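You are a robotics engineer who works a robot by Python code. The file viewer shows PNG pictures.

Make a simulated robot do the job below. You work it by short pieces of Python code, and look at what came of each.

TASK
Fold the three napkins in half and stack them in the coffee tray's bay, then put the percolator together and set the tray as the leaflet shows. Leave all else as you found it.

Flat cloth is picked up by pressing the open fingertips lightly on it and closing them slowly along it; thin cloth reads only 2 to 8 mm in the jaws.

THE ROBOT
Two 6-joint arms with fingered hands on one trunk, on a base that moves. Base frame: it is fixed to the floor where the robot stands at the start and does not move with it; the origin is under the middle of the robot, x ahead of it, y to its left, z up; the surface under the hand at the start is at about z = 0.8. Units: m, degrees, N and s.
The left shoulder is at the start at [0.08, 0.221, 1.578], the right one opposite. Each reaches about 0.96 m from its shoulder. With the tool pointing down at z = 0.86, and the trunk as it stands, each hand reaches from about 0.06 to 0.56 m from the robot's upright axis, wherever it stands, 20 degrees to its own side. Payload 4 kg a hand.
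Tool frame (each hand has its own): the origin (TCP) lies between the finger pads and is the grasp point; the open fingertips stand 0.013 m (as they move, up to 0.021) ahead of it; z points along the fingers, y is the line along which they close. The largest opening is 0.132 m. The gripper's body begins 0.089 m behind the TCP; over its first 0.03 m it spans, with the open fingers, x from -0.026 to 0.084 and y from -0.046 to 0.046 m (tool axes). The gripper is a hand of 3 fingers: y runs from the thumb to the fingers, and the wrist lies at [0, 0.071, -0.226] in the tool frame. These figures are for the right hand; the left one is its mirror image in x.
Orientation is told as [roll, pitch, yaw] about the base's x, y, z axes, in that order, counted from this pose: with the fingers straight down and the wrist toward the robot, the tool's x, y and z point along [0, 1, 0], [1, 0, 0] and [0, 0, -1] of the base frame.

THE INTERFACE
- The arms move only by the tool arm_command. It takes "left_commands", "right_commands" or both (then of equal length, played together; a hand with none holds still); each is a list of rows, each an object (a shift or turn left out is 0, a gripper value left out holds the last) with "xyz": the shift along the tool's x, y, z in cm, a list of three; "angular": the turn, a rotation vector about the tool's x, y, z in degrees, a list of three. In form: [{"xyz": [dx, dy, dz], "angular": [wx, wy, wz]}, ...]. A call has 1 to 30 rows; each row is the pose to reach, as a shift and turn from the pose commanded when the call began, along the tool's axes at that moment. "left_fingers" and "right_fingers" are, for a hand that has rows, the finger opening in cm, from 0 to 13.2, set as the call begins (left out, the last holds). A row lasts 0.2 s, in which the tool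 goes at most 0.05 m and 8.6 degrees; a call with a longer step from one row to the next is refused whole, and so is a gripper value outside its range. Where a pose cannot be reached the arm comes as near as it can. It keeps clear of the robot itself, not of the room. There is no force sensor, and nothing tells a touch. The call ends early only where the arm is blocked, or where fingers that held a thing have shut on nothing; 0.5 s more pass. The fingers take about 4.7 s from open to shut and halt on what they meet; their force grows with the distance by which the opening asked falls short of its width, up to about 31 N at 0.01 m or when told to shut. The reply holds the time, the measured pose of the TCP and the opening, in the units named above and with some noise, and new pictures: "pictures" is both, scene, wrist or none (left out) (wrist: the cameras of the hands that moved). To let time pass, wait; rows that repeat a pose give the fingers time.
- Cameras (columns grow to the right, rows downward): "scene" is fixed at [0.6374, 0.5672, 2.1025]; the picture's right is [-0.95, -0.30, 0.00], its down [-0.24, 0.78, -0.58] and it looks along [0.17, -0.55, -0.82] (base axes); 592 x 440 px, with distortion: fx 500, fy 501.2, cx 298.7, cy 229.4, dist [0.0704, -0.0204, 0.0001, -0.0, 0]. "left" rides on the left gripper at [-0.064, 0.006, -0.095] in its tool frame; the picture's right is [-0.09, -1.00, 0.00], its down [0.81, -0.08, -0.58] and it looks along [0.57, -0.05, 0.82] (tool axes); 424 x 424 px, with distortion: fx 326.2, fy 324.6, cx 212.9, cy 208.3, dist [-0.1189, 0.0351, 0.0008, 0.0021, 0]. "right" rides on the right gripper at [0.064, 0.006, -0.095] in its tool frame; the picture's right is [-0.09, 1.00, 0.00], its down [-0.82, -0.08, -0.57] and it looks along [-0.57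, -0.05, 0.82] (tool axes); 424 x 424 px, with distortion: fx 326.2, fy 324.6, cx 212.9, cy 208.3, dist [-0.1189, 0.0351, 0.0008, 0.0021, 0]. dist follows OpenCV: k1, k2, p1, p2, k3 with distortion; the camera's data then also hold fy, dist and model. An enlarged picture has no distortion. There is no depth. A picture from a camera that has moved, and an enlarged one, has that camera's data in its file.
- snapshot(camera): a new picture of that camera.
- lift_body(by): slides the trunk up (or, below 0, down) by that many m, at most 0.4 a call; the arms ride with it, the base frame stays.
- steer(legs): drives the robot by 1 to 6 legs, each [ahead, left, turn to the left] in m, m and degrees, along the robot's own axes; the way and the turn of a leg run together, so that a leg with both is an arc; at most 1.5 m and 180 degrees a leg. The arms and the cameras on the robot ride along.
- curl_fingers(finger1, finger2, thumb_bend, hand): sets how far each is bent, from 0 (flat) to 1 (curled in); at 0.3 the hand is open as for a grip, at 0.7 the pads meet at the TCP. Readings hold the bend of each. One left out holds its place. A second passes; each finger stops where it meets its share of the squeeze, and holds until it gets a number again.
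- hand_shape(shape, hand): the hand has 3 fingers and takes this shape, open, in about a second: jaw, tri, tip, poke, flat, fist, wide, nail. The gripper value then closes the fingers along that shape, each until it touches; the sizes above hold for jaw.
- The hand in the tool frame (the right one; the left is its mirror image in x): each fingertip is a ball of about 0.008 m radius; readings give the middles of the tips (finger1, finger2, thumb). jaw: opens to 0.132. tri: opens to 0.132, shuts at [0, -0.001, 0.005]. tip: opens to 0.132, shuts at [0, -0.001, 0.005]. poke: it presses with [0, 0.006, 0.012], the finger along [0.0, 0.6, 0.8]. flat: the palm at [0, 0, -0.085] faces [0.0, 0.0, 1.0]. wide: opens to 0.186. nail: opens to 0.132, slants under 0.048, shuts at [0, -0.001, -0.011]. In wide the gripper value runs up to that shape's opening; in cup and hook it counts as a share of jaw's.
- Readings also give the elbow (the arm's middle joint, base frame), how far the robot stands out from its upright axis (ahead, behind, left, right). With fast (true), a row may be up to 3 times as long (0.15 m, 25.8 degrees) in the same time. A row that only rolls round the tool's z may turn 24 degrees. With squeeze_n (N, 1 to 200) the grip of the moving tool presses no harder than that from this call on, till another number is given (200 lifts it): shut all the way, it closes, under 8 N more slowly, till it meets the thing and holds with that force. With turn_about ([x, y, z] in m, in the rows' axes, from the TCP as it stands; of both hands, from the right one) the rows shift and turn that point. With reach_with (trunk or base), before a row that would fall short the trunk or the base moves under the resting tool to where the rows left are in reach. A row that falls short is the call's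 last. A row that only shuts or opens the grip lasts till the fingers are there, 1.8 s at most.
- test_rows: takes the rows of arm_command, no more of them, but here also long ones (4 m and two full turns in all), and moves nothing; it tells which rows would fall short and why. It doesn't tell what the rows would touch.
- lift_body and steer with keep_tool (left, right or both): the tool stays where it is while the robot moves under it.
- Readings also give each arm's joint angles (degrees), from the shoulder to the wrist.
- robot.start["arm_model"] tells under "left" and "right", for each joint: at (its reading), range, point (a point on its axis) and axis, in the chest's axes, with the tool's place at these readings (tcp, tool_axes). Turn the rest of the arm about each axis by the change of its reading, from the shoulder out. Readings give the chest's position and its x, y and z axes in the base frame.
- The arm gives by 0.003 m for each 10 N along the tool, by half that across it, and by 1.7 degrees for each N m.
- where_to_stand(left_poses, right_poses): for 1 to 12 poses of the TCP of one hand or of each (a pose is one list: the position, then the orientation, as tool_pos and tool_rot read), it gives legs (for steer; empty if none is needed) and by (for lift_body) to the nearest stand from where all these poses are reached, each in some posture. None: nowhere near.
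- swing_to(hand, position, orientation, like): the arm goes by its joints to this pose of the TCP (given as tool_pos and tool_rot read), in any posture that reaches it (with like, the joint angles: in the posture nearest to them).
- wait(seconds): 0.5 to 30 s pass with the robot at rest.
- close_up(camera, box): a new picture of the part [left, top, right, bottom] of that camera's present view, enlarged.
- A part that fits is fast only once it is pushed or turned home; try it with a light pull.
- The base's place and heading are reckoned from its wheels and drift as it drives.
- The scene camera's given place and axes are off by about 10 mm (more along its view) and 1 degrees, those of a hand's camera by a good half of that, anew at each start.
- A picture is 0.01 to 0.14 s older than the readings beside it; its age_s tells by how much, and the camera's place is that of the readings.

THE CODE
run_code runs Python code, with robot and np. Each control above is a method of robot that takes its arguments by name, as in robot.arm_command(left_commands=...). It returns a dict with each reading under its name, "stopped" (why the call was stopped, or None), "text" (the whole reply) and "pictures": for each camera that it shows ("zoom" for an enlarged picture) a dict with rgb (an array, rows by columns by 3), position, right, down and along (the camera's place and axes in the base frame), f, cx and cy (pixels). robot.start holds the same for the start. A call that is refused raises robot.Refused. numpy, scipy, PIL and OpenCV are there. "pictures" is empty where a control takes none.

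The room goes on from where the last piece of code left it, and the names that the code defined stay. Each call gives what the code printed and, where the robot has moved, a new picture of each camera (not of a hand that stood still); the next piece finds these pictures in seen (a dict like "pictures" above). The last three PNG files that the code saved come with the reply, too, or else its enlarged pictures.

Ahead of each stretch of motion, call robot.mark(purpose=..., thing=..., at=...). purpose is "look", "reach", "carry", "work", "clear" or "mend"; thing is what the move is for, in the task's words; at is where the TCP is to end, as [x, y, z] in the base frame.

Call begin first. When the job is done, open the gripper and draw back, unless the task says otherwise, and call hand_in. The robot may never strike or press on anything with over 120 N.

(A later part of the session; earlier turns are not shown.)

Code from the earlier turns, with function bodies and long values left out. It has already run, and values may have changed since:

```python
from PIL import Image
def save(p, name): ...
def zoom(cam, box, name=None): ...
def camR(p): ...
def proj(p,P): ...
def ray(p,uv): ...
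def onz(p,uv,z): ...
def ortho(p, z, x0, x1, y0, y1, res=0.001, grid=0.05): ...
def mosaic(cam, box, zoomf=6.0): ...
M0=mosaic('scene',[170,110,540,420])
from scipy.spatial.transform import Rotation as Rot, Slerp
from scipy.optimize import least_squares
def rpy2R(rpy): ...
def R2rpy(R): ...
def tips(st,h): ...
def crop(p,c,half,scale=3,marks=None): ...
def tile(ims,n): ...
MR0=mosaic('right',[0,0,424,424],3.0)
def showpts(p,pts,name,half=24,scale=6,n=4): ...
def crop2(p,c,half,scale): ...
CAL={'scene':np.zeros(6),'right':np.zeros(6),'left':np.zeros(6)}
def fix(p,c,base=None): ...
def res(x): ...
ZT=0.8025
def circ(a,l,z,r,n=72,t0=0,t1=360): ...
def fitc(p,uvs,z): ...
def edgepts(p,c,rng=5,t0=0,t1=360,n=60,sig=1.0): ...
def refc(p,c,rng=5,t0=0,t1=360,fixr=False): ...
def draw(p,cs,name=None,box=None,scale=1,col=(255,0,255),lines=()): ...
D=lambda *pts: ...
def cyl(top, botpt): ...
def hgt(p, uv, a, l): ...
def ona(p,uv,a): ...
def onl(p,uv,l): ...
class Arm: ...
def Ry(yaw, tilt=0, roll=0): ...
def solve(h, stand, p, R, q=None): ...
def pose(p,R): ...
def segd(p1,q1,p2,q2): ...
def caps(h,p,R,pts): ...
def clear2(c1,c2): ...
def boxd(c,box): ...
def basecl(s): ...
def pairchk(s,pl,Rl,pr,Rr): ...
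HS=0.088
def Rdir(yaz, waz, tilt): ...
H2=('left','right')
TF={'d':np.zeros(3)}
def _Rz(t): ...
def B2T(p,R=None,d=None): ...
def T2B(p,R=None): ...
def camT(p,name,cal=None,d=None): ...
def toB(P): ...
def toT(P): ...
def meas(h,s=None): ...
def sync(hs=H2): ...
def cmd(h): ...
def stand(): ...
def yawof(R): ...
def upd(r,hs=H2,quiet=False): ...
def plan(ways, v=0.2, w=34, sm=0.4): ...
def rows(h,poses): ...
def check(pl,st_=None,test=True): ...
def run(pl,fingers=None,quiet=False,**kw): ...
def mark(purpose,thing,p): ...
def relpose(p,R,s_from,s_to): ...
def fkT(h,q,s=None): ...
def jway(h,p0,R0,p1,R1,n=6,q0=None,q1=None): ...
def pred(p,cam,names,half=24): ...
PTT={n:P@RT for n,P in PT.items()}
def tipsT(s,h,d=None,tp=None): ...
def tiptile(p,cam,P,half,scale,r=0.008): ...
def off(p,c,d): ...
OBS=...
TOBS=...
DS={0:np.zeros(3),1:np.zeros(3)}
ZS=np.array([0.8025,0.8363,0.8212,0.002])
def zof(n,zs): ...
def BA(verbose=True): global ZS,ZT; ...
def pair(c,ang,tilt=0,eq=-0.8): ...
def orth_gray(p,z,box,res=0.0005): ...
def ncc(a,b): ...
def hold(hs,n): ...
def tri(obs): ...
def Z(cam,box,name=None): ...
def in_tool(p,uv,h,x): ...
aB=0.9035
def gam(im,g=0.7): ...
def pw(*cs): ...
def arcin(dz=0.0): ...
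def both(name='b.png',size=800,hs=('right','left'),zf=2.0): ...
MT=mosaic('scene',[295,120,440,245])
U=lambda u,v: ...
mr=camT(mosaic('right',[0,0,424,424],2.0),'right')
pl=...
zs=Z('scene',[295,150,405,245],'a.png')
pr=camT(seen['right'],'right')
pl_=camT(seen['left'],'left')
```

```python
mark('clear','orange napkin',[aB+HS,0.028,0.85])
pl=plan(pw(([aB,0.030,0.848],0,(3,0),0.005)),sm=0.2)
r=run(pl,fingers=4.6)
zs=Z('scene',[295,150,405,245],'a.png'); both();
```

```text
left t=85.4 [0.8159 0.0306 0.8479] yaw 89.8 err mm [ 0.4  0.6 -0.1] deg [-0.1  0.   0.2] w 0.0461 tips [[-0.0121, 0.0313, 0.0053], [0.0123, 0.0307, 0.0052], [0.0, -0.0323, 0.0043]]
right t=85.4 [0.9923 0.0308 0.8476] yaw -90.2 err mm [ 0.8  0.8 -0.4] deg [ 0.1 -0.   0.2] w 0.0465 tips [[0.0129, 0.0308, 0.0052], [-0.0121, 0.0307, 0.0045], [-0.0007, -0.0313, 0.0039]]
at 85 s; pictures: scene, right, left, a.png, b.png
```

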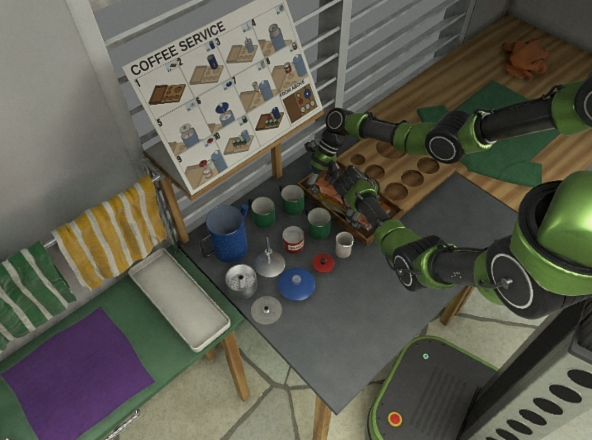

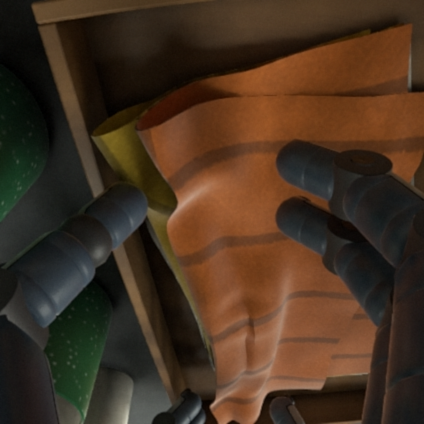

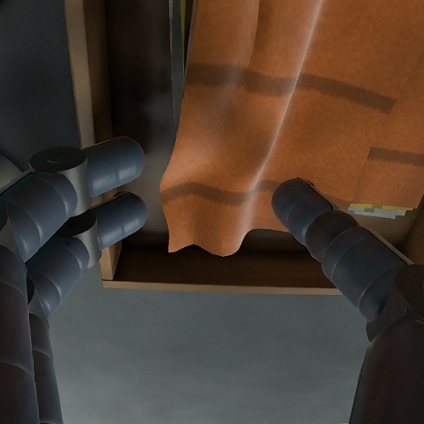

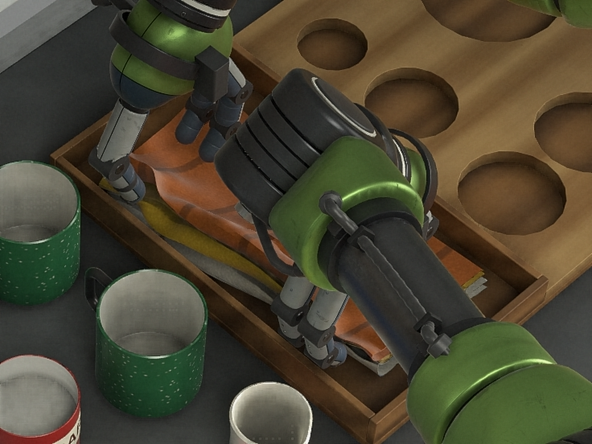

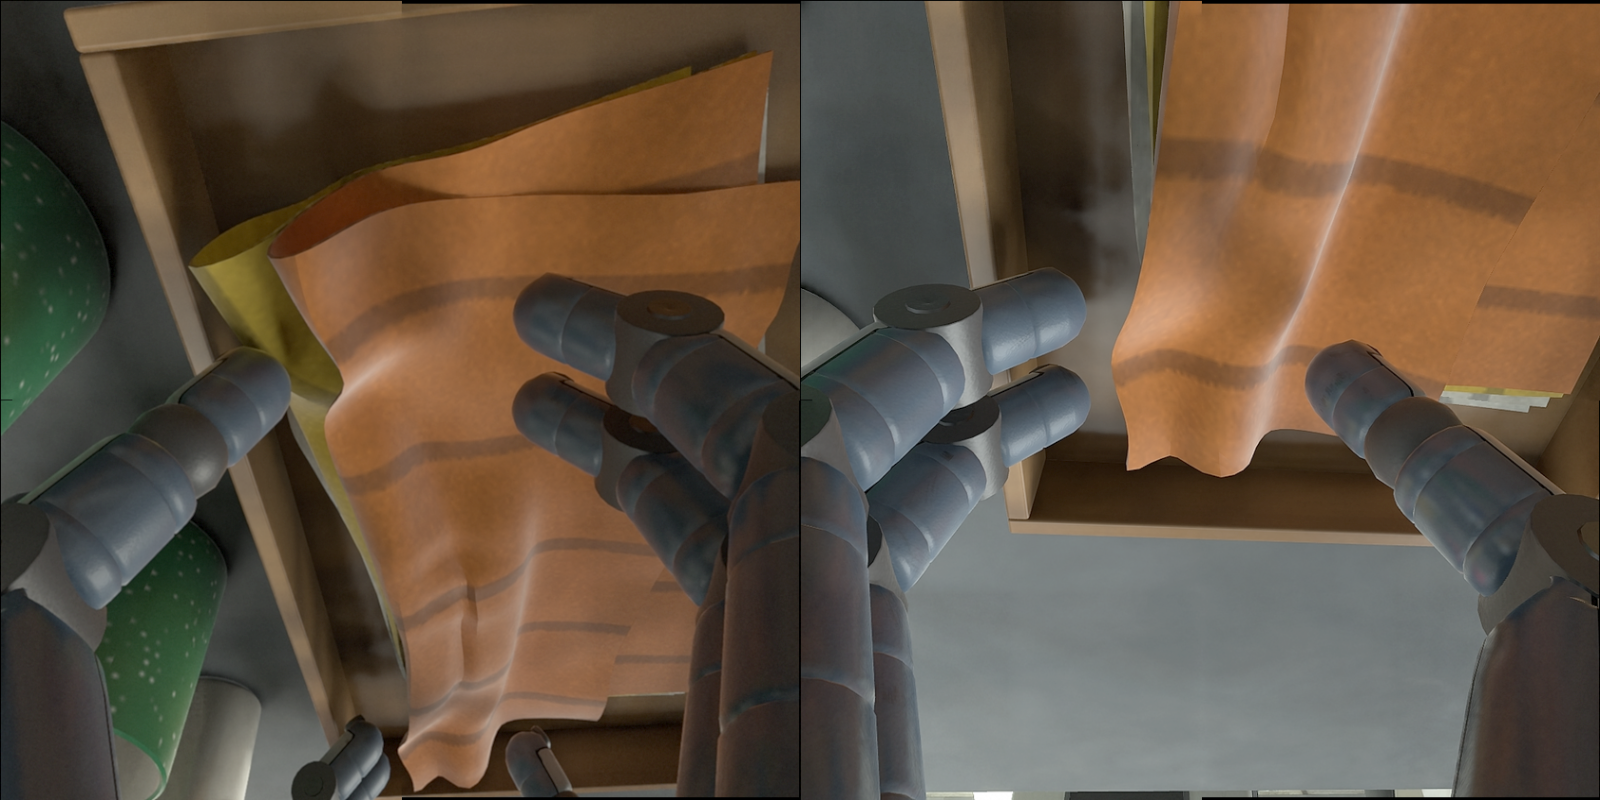

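```python
mr=camT(mosaic('right',[0,0,424,424],2.0),'right'); ml=camT(mosaic('left',[0,0,424,424],2.0),'left')
print(mr['rgb'].shape,ml['rgb'].shape)
UL=lambda u,v:((u-800)*ml['rgb'].shape[1]/800,v*ml['rgb'].shape[0]/800)
print('top stripe2 end',tri([(ml,UL(1526,211)),(mr,U(629,630))]))
print('bottom stripe1 at top edge',tri([(ml,UL(1481,297)),(mr,U(616,660))]))
print('bottom near corner',tri([(ml,UL(1573,394)),(zs,(483,269))]))
print('bottom far corner',onz(mr,U(772,52),0.818).round(4),'top far edge',onz(mr,[U(600,193),U(798,181),U(770,345)],0.82).round(4))
print('top near corner',onz(mr,U(601,719),0.82).round(4))
print('near fold tip',tri([(ml,UL(1128,470)),(mr,U(414,792))]),'hump',tri([(ml,UL(1224,476)),(mr,U(462,786))]))
print('far fold',tri([(zs,(131,153)),(mr,U(268,252))]))
Image.fromarray(gam(np.hstack([ortho(mr,0.82,0.74,1.07,-0.1,0.09,res=0.0004),ortho(ml,0.82,0.74,1.07,-0.1,0.09,res=0.0004),ortho(zs,0.82,0.74,1.07,-0.1,0.09,res=0.0004)]))).save('a.png')
```

```text
(847, 842, 3) (847, 842, 3)
top stripe2 end (array([ 0.8469, -0.0444,  0.8158]), [0.1, 0.1])
bottom stripe1 at top edge (array([ 0.8246, -0.0424,  0.8154]), [0.3, 0.3])
bottom near corner (array([ 0.7953, -0.0824,  0.8135]), [0.9, 0.9])
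bottom far corner [[ 1.0424 -0.044   0.818 ]] top far edge [[ 1.0195 -0.0136  0.82  ]
 [ 1.0181 -0.055   0.82  ]
 [ 0.9774 -0.0603  0.82  ]]
top near corner [[ 0.7843 -0.0389  0.82  ]]
near fold tip (array([0.7881, 0.0448, 0.8464]), [0.8, 0.8]) hump (array([0.7873, 0.0234, 0.8454]), [2.4, 2.4])
far fold (array([1.0182, 0.048 , 0.8457]), [6.1, 6.1])
at 85 s; pictures: a.png
```

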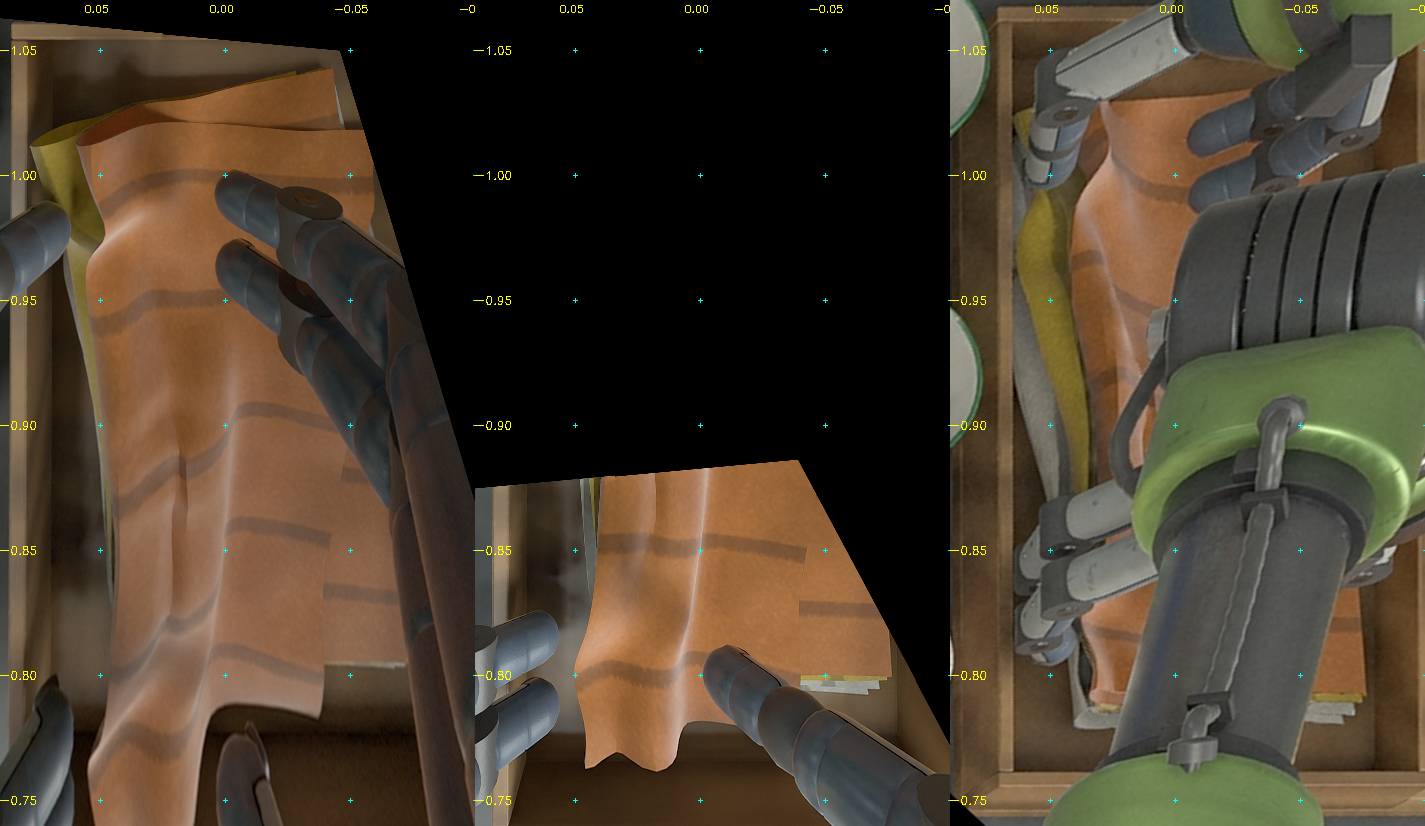

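```python
mark('mend','orange napkin',[0.985,-0.035,0.828])
RL=Ry(84,-0.5); RR=Ry(-96,-0.5)
pl=plan({'left':[([0.8155,0.032,0.874],Ry(90),0.08),([0.812,-0.022,0.872],RL,0.06),([0.812,-0.023,0.838],RL,0.06),([0.812,-0.023,0.829],RL,0.015)],
         'right':[([0.9915,0.032,0.874],Ry(-90),0.08),([0.985,-0.035,0.872],RR,0.06),([0.985,-0.035,0.838],RR,0.06),([0.985,-0.035,0.829],RR,0.015)]}); check(pl)
r=run(pl,fingers=1.3)
both();
```

```text
left rows 16 joint margin 27@15 ik 0.0000 shelf 0.071 dq 4 q [-41.  40.  29.  43. -61.  91.]
right rows 16 joint margin 33@0 ik 0.0000 shelf 0.060 dq 4 q [ 12.  35.  37.  42. -71.  85.]
arms clear 0.028@8
every row is in reach
left fingertips at the last pose, as now bent (base frame): [[0.717, -0.401, 0.824], [0.698, -0.387, 0.824], [0.671, -0.445, 0.825]]
right fingertips at the last pose, as now bent (base frame): [[0.826, -0.548, 0.824], [0.807, -0.534, 0.824], [0.853, -0.489, 0.825]]
left t=89.1 [ 0.8127 -0.0229  0.8287] yaw 84.2 err mm [ 0.7  0.1 -0.3] deg [ 0.1  0.3 -0.2] w 0.0133 tips [[-0.0118, 0.0144, 0.0053], [0.0119, 0.0141, 0.0042], [0.0003, -0.0159, 0.0039]]
right t=89.1 [ 0.9854 -0.035   0.829 ] yaw -95.9 err mm [0.4 0.  0. ] deg [ 0.1  0.  -0.1] w 0.013 tips [[0.0121, 0.0144, 0.005], [-0.0118, 0.0143, 0.0052], [-0.0003, -0.0154, 0.0042]]
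at 89 s; pictures: scene, right, left, b.png
```

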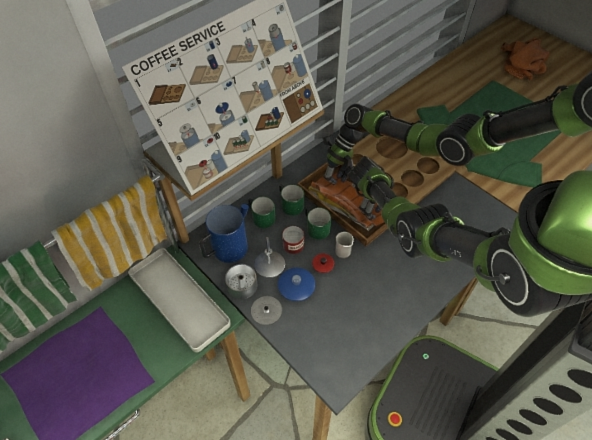

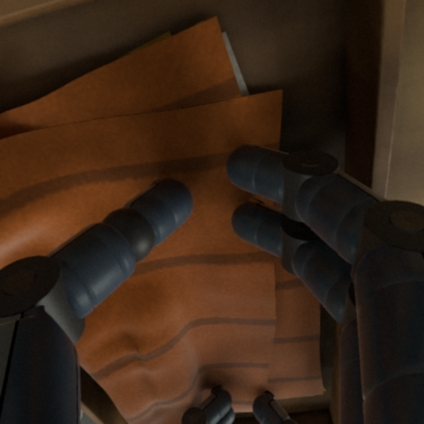

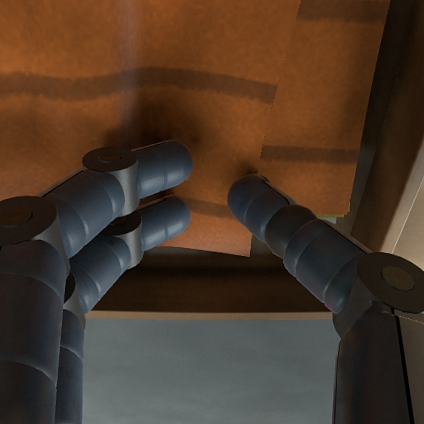

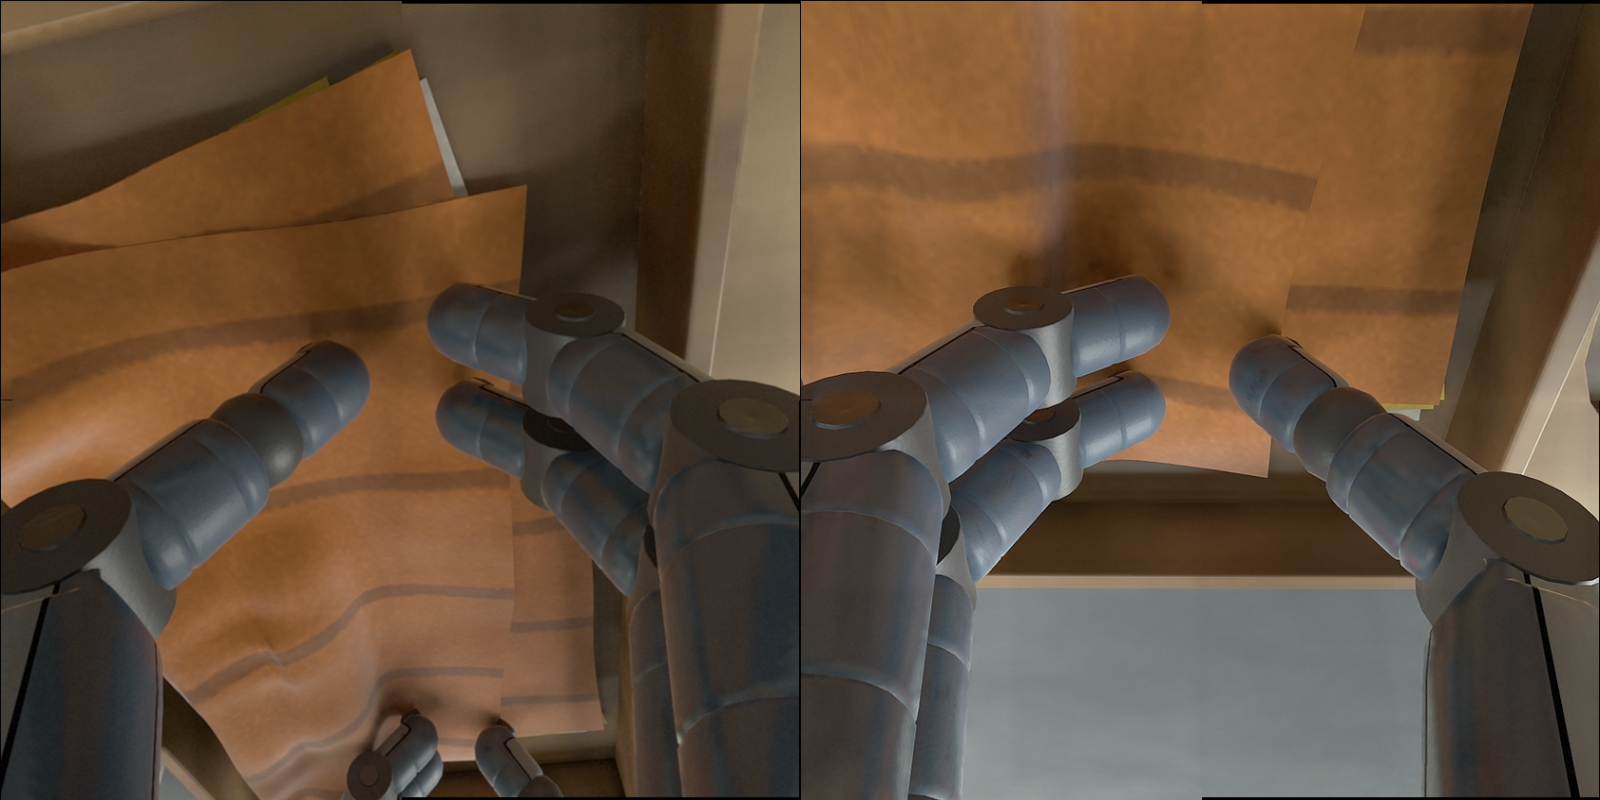

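```python
def step(ds,v=0.02,yaw=None,quiet=False,**kw):
    W={}
    for h,d in ds.items():
        p,R=cmd(h); W[h]=[(p+np.array(d),_Rz(np.radians(yaw or 0))@R)]
    return run(plan(W,v=v,sm=0.2),quiet=quiet,**kw)
r=step({'left':[0,0.002,-0.003],'right':[0,0,-0.003]})
both();
```

```text
left t=90.0 [ 0.8126 -0.0215  0.8263] yaw 84.2 err mm [ 0.6 -0.5  0.3] deg [ 0.1  0.2 -0.2] w 0.0134 tips [[-0.0118, 0.0144, 0.0053], [0.0119, 0.0141, 0.0042], [0.0003, -0.0159, 0.0039]]
right t=90.0 [ 0.9856 -0.0349  0.8263] yaw -95.9 err mm [0.6 0.1 0.3] deg [ 0.1  0.  -0.1] w 0.013 tips [[0.0121, 0.0144, 0.005], [-0.0118, 0.0143, 0.0052], [-0.0003, -0.0154, 0.0042]]
at 90 s; pictures: scene, b.png
```

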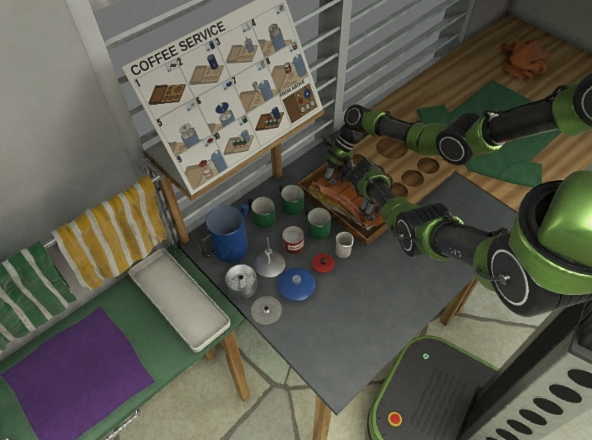

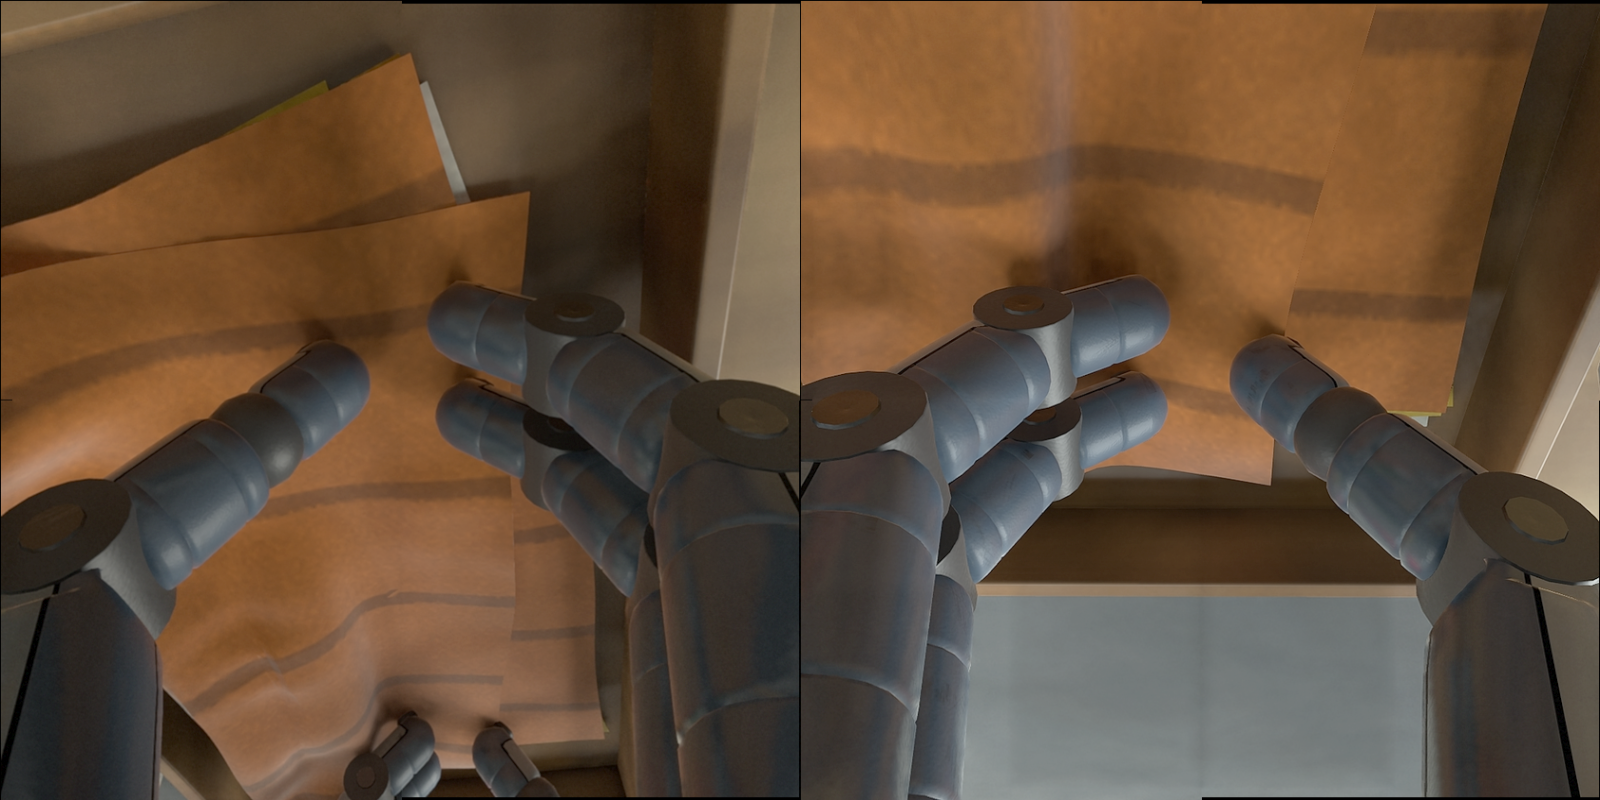

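```python
r=step({'left':[0.007,-0.012,-0.0008],'right':[0.007,0.002,-0.0008]},yaw=4,v=0.02)
both();
```

```text
left t=91.7 [ 0.8201 -0.0333  0.8258] yaw 87.9 err mm [ 1.1 -0.3  0.6] deg [-0.  -0.   0.1] w 0.0127 tips [[-0.0118, 0.0144, 0.0053], [0.0119, 0.0155, 0.0051], [-0.0003, -0.0151, 0.0039]]
right t=91.7 [ 0.9929 -0.0324  0.8254] yaw -92.0 err mm [0.9 0.6 0.2] deg [ 0.  -0.1  0. ] w 0.0132 tips [[0.0121, 0.0144, 0.005], [-0.0118, 0.0143, 0.0052], [0.0001, -0.0146, 0.004]]
at 92 s; pictures: scene, right, left, b.png
```

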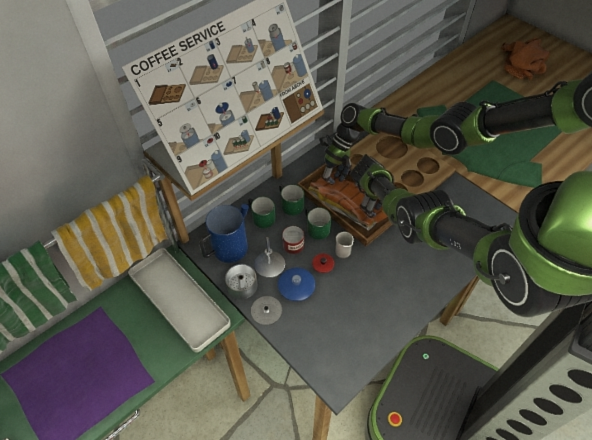

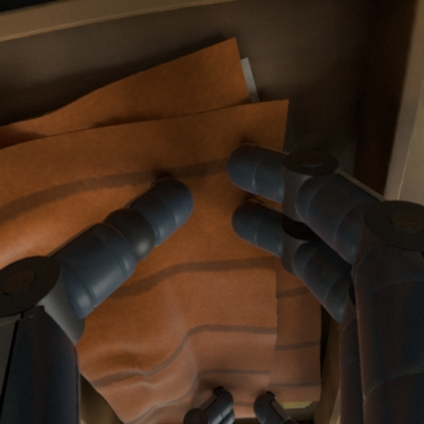

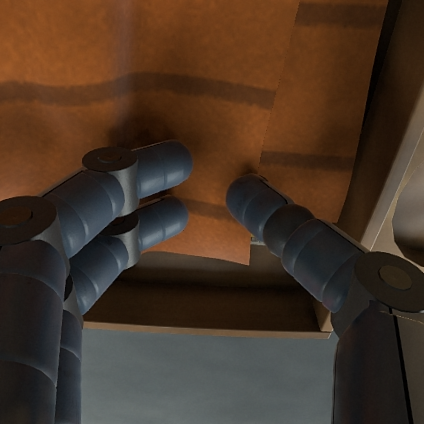

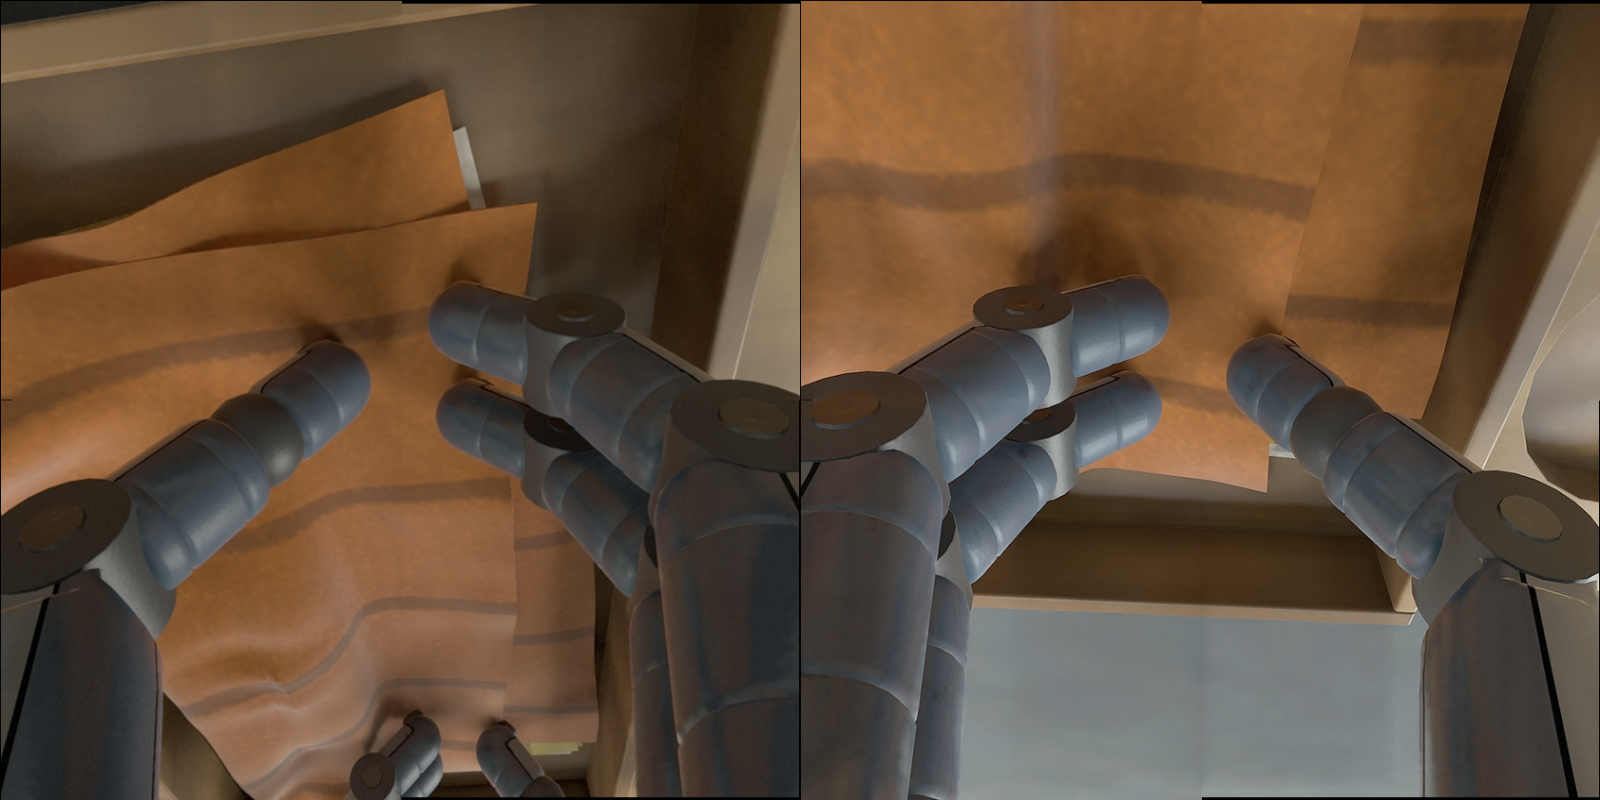

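```python
p,R=cmd('left'); f=np.array([0,0.0148,0.005]); R2=R@Rot.from_euler('x',8,degrees=True).as_matrix(); p2=p+R@f-R2@f+[0,0,0.0003]
pr_,Rr_=cmd('right')
pl=plan({'left':[(p2,R2),(p2+[0.007,-0.011,0],_Rz(np.radians(3))@R2)],'right':[(pr_,Rr_),(pr_+[0.007,0.0025,0],_Rz(np.radians(3))@Rr_)]},v=0.018,w=15,sm=0.2)
r=run(pl); both();
```

```text
left t=94.0 [ 0.8268 -0.0432  0.8276] yaw 91.0 err mm [0.8 0.  0.1] deg [-0.2  0.1  0. ] w 0.012 tips [[-0.0113, 0.0153, 0.0053], [0.0116, 0.0143, 0.0065], [0.0002, -0.0165, 0.0031]]
right t=94.0 [ 1.0007 -0.0307  0.8254] yaw -89.1 err mm [ 1.7 -0.2  0.2] deg [-0.3 -0.   0.1] w 0.0127 tips [[0.0121, 0.0144, 0.005], [-0.0115, 0.0157, 0.0053], [0.0004, -0.0161, 0.0041]]
at 94 s; pictures: scene, right, left, b.png
```

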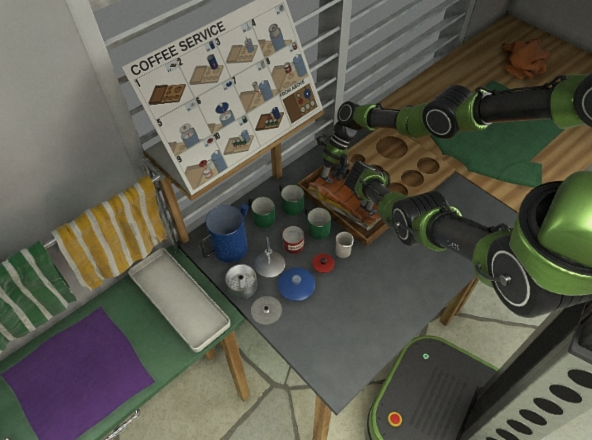

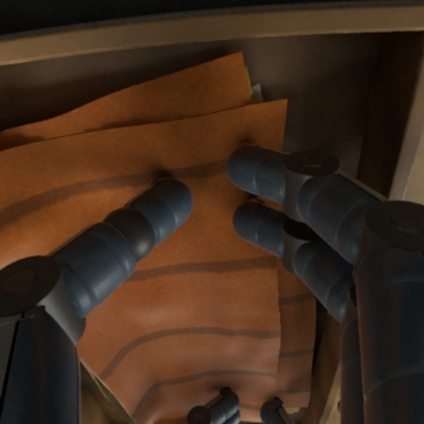

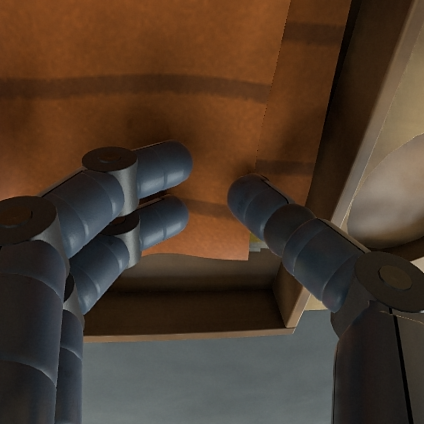

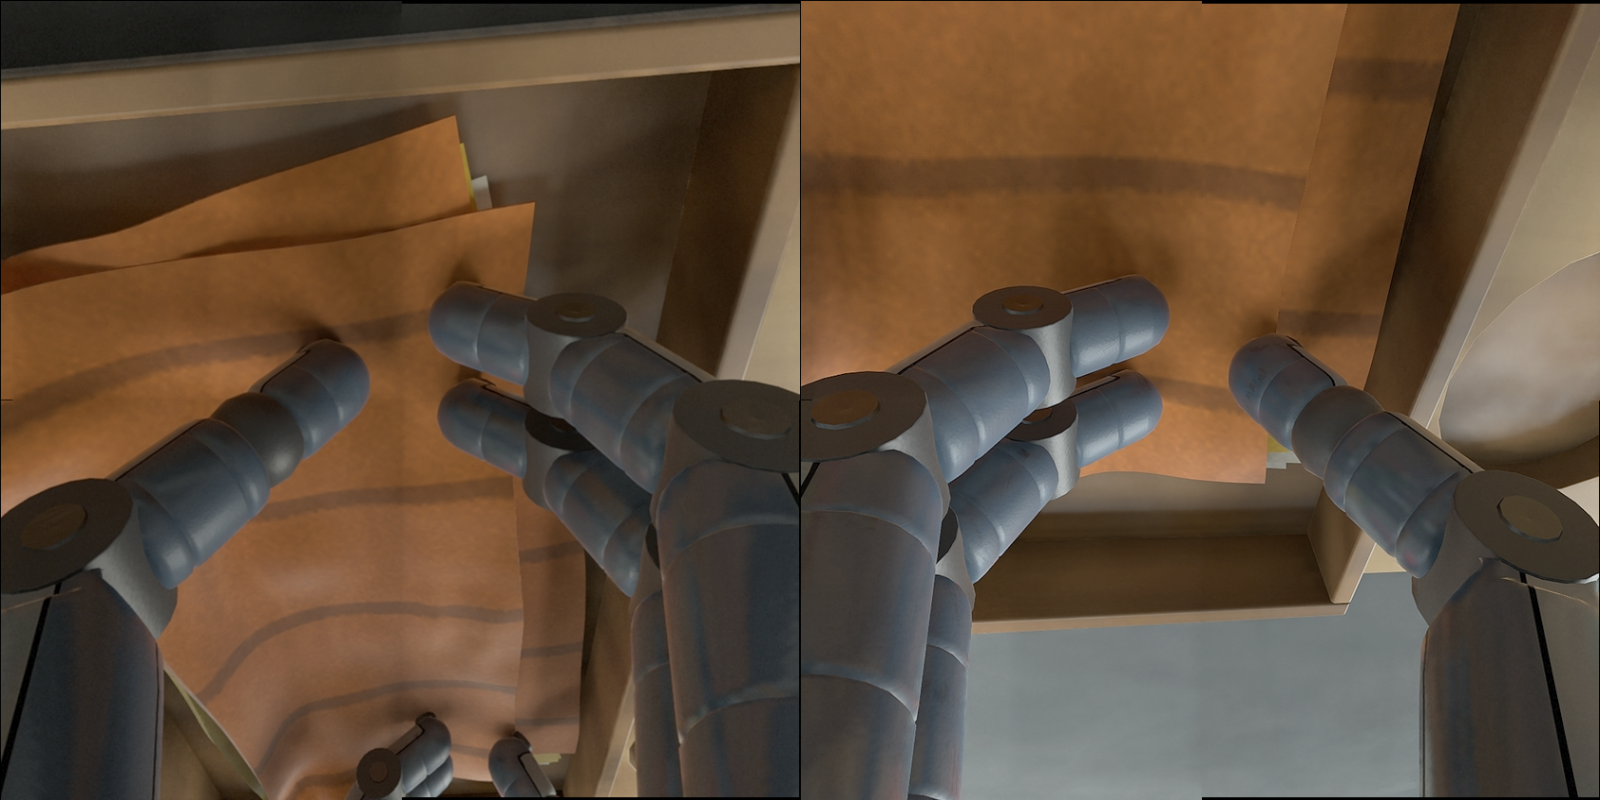

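```python
r=step({'left':[0.006,-0.0125,0],'right':[0.006,0.003,0.0003]},yaw=3,v=0.018)
both();
```

```text
left t=95.5 [ 0.8308 -0.0506  0.8274] yaw 92.8 err mm [-1.3  5.1 -0.1] deg [-0.1  0.2  1.2] w 0.0123 tips [[-0.0113, 0.0153, 0.0053], [0.0121, 0.014, 0.0052], [0.0003, -0.0154, 0.0044]]
right t=95.5 [ 1.0013 -0.0299  0.8254] yaw -88.6 err mm [-3.7 -2.4 -0.1] deg [-0.2 -0.1  2.6] w 0.0134 tips [[0.0121, 0.0144, 0.005], [-0.0126, 0.015, 0.0062], [0.0004, -0.0161, 0.0041]]
at 96 s; pictures: scene, left, b.png
```

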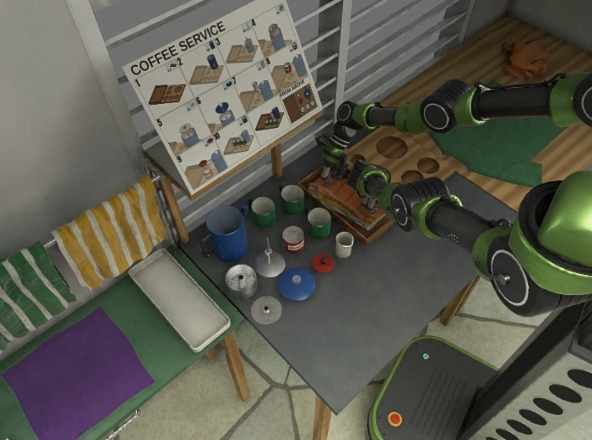

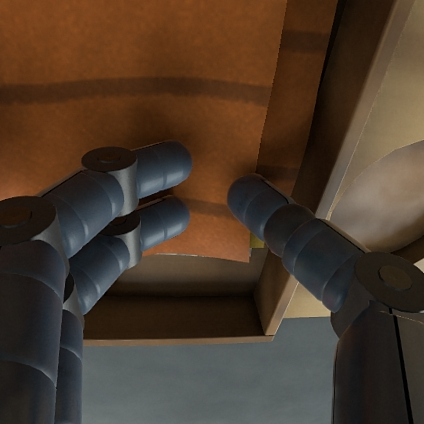

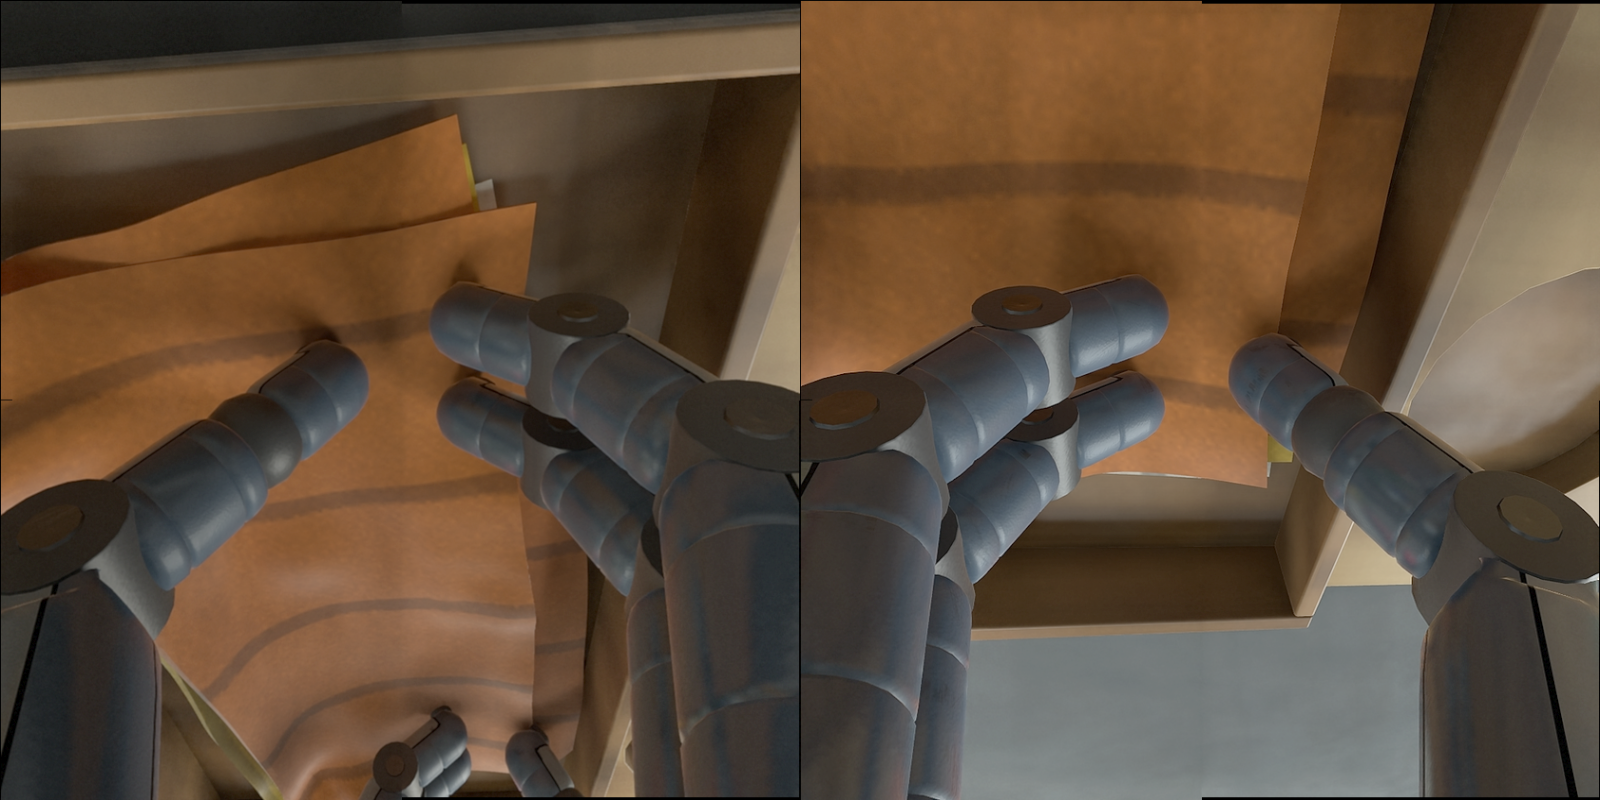

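```python
src=open('/dev/null').read()
import inspect
def BA2():
    global ZS,ZT
    names=sorted({n for o in OBS for n in o[3]}); ns=max(DS); cams=['scene','right','left']
    def unpack(x):
        C={c:x[6*i:6*i+6] for i,c in enumerate(cams)}; zs=x[18:22]; Dd={0:np.zeros(3)}
        for j in range(ns): Dd[j+1]=x[22+3*j:25+3*j]
        X=x[22+3*ns:].reshape(-1,3); return C,zs,Dd,dict(zip(names,X))
    def res(x):
        C,zs,Dd,P=unpack(x); r=[]
        for c,sd,p,ob,sg in OBS:
            q=camT(p,c,C[c],Dd[sd]); r+=list(((proj(q,[P[n] for n in ob])-np.array(list(ob.values())))/sg).ravel())
        for c,sd,p,s_,h,tp,uv,sg in TOBS:
            r+=list((proj(camT(p,c,C[c],Dd[sd]),tipsT(s_,h,Dd[sd],[tp]))[0]-uv)/sg)
        for n in names:
            z=zof(n,zs)
            if z is not None: r.append((P[n][2]-z)/0.0005)
        r+=list(C['scene']/[.01,.01,.015,.015,.015,.015])
        for c in H2: r+=list(C[c]/[.004,.004,.004,.008,.008,.008])
        u=lambda v:v/np.linalg.norm(v)
        r.append(u(P['tabNL']-P['tabNR'])@u(P['tabFR']-P['tabNR'])/0.003); r.append(u(P['bayNL']-P['bayNR'])@u(P['bayFR']-P['bayNR'])/0.004)
        r+=list((P['bayNL']-P['bayNR']-P['bayFL']+P['bayFR'])[:2]/0.0007); r.append((zs[0]-0.8003)/0.0005); r.append((zs[3]-0.002)/0.0005)
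        for j in range(ns): r+=list(Dd[j+1]/[0.03,0.03,0.05])
        return np.array(r)
    x0=np.r_[np.concatenate([CAL[c] for c in cams]),ZS,np.concatenate([DS[j+1] for j in range(ns)]),np.concatenate([PTT[n] for n in names])]
    s=least_squares(res,x0,x_scale=0.01,loss='soft_l1'); C,zs,Dd,P=unpack(s.x); sd=np.sqrt(np.diag(np.linalg.inv(s.jac.T@s.jac)))
    CAL.update({c:C[c].copy() for c in C}); DS.update(Dd); PTT.update(P); ZS=zs.copy(); ZT=zs[0]; TF['d']=DS[ns].copy()
    print('cost',round(s.cost,1),'max res',np.abs(s.fun).max().round(1),'n',len(s.fun)); print('z',zs.round(4),sd[18:22].round(4))
    for c in C: print(c,C[c].round(4))
    for j in range(ns): print('stand',j+1,Dd[j+1].round(4),sd[22+3*j:25+3*j].round(4))
    return s
s=BA2()
MS=camT(M0,'scene'); MTT=camT(MT,'scene'); MR=camT(MR0,'right')
zD=ZS[2]
WL={'pot':[0.972,-0.295,zD,0.056],'cream':[1.004,-0.153,zD,0.0258],'sugar':[0.927,-0.153,zD,0.0337],'m1':[0.828,-0.142,zD,0.038],'m2':[0.828,-0.225,zD,0.038],'m3':[0.828,-0.308,zD,0.038]}
Image.fromarray(gam(ortho(MTT,zD,0.73,1.08,-0.39,-0.06,res=0.0003,grid=0.02))).save('a.png')
ims=[crop(M0,(330,700),190,3)]
Image.fromarray(gam(tile(ims,1))).save('b.png')
```

```text
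cost 16.9 max res 3.2 n 166
z [0.8008 0.8338 0.8186 0.0036] [0.0008 0.0013 0.0021 0.0011]
scene [-0.0001  0.0025  0.0133  0.0066  0.0005  0.0064]
right [ 0.0004 -0.0004  0.0009 -0.0061  0.0013  0.0061]
left [ 0.001  -0.0008 -0.0013  0.007   0.0002  0.0047]
stand 1 [0.0058 0.0029 0.0001] [0.0008 0.001  0.0023]
at 96 s; pictures: a.png, b.png
```

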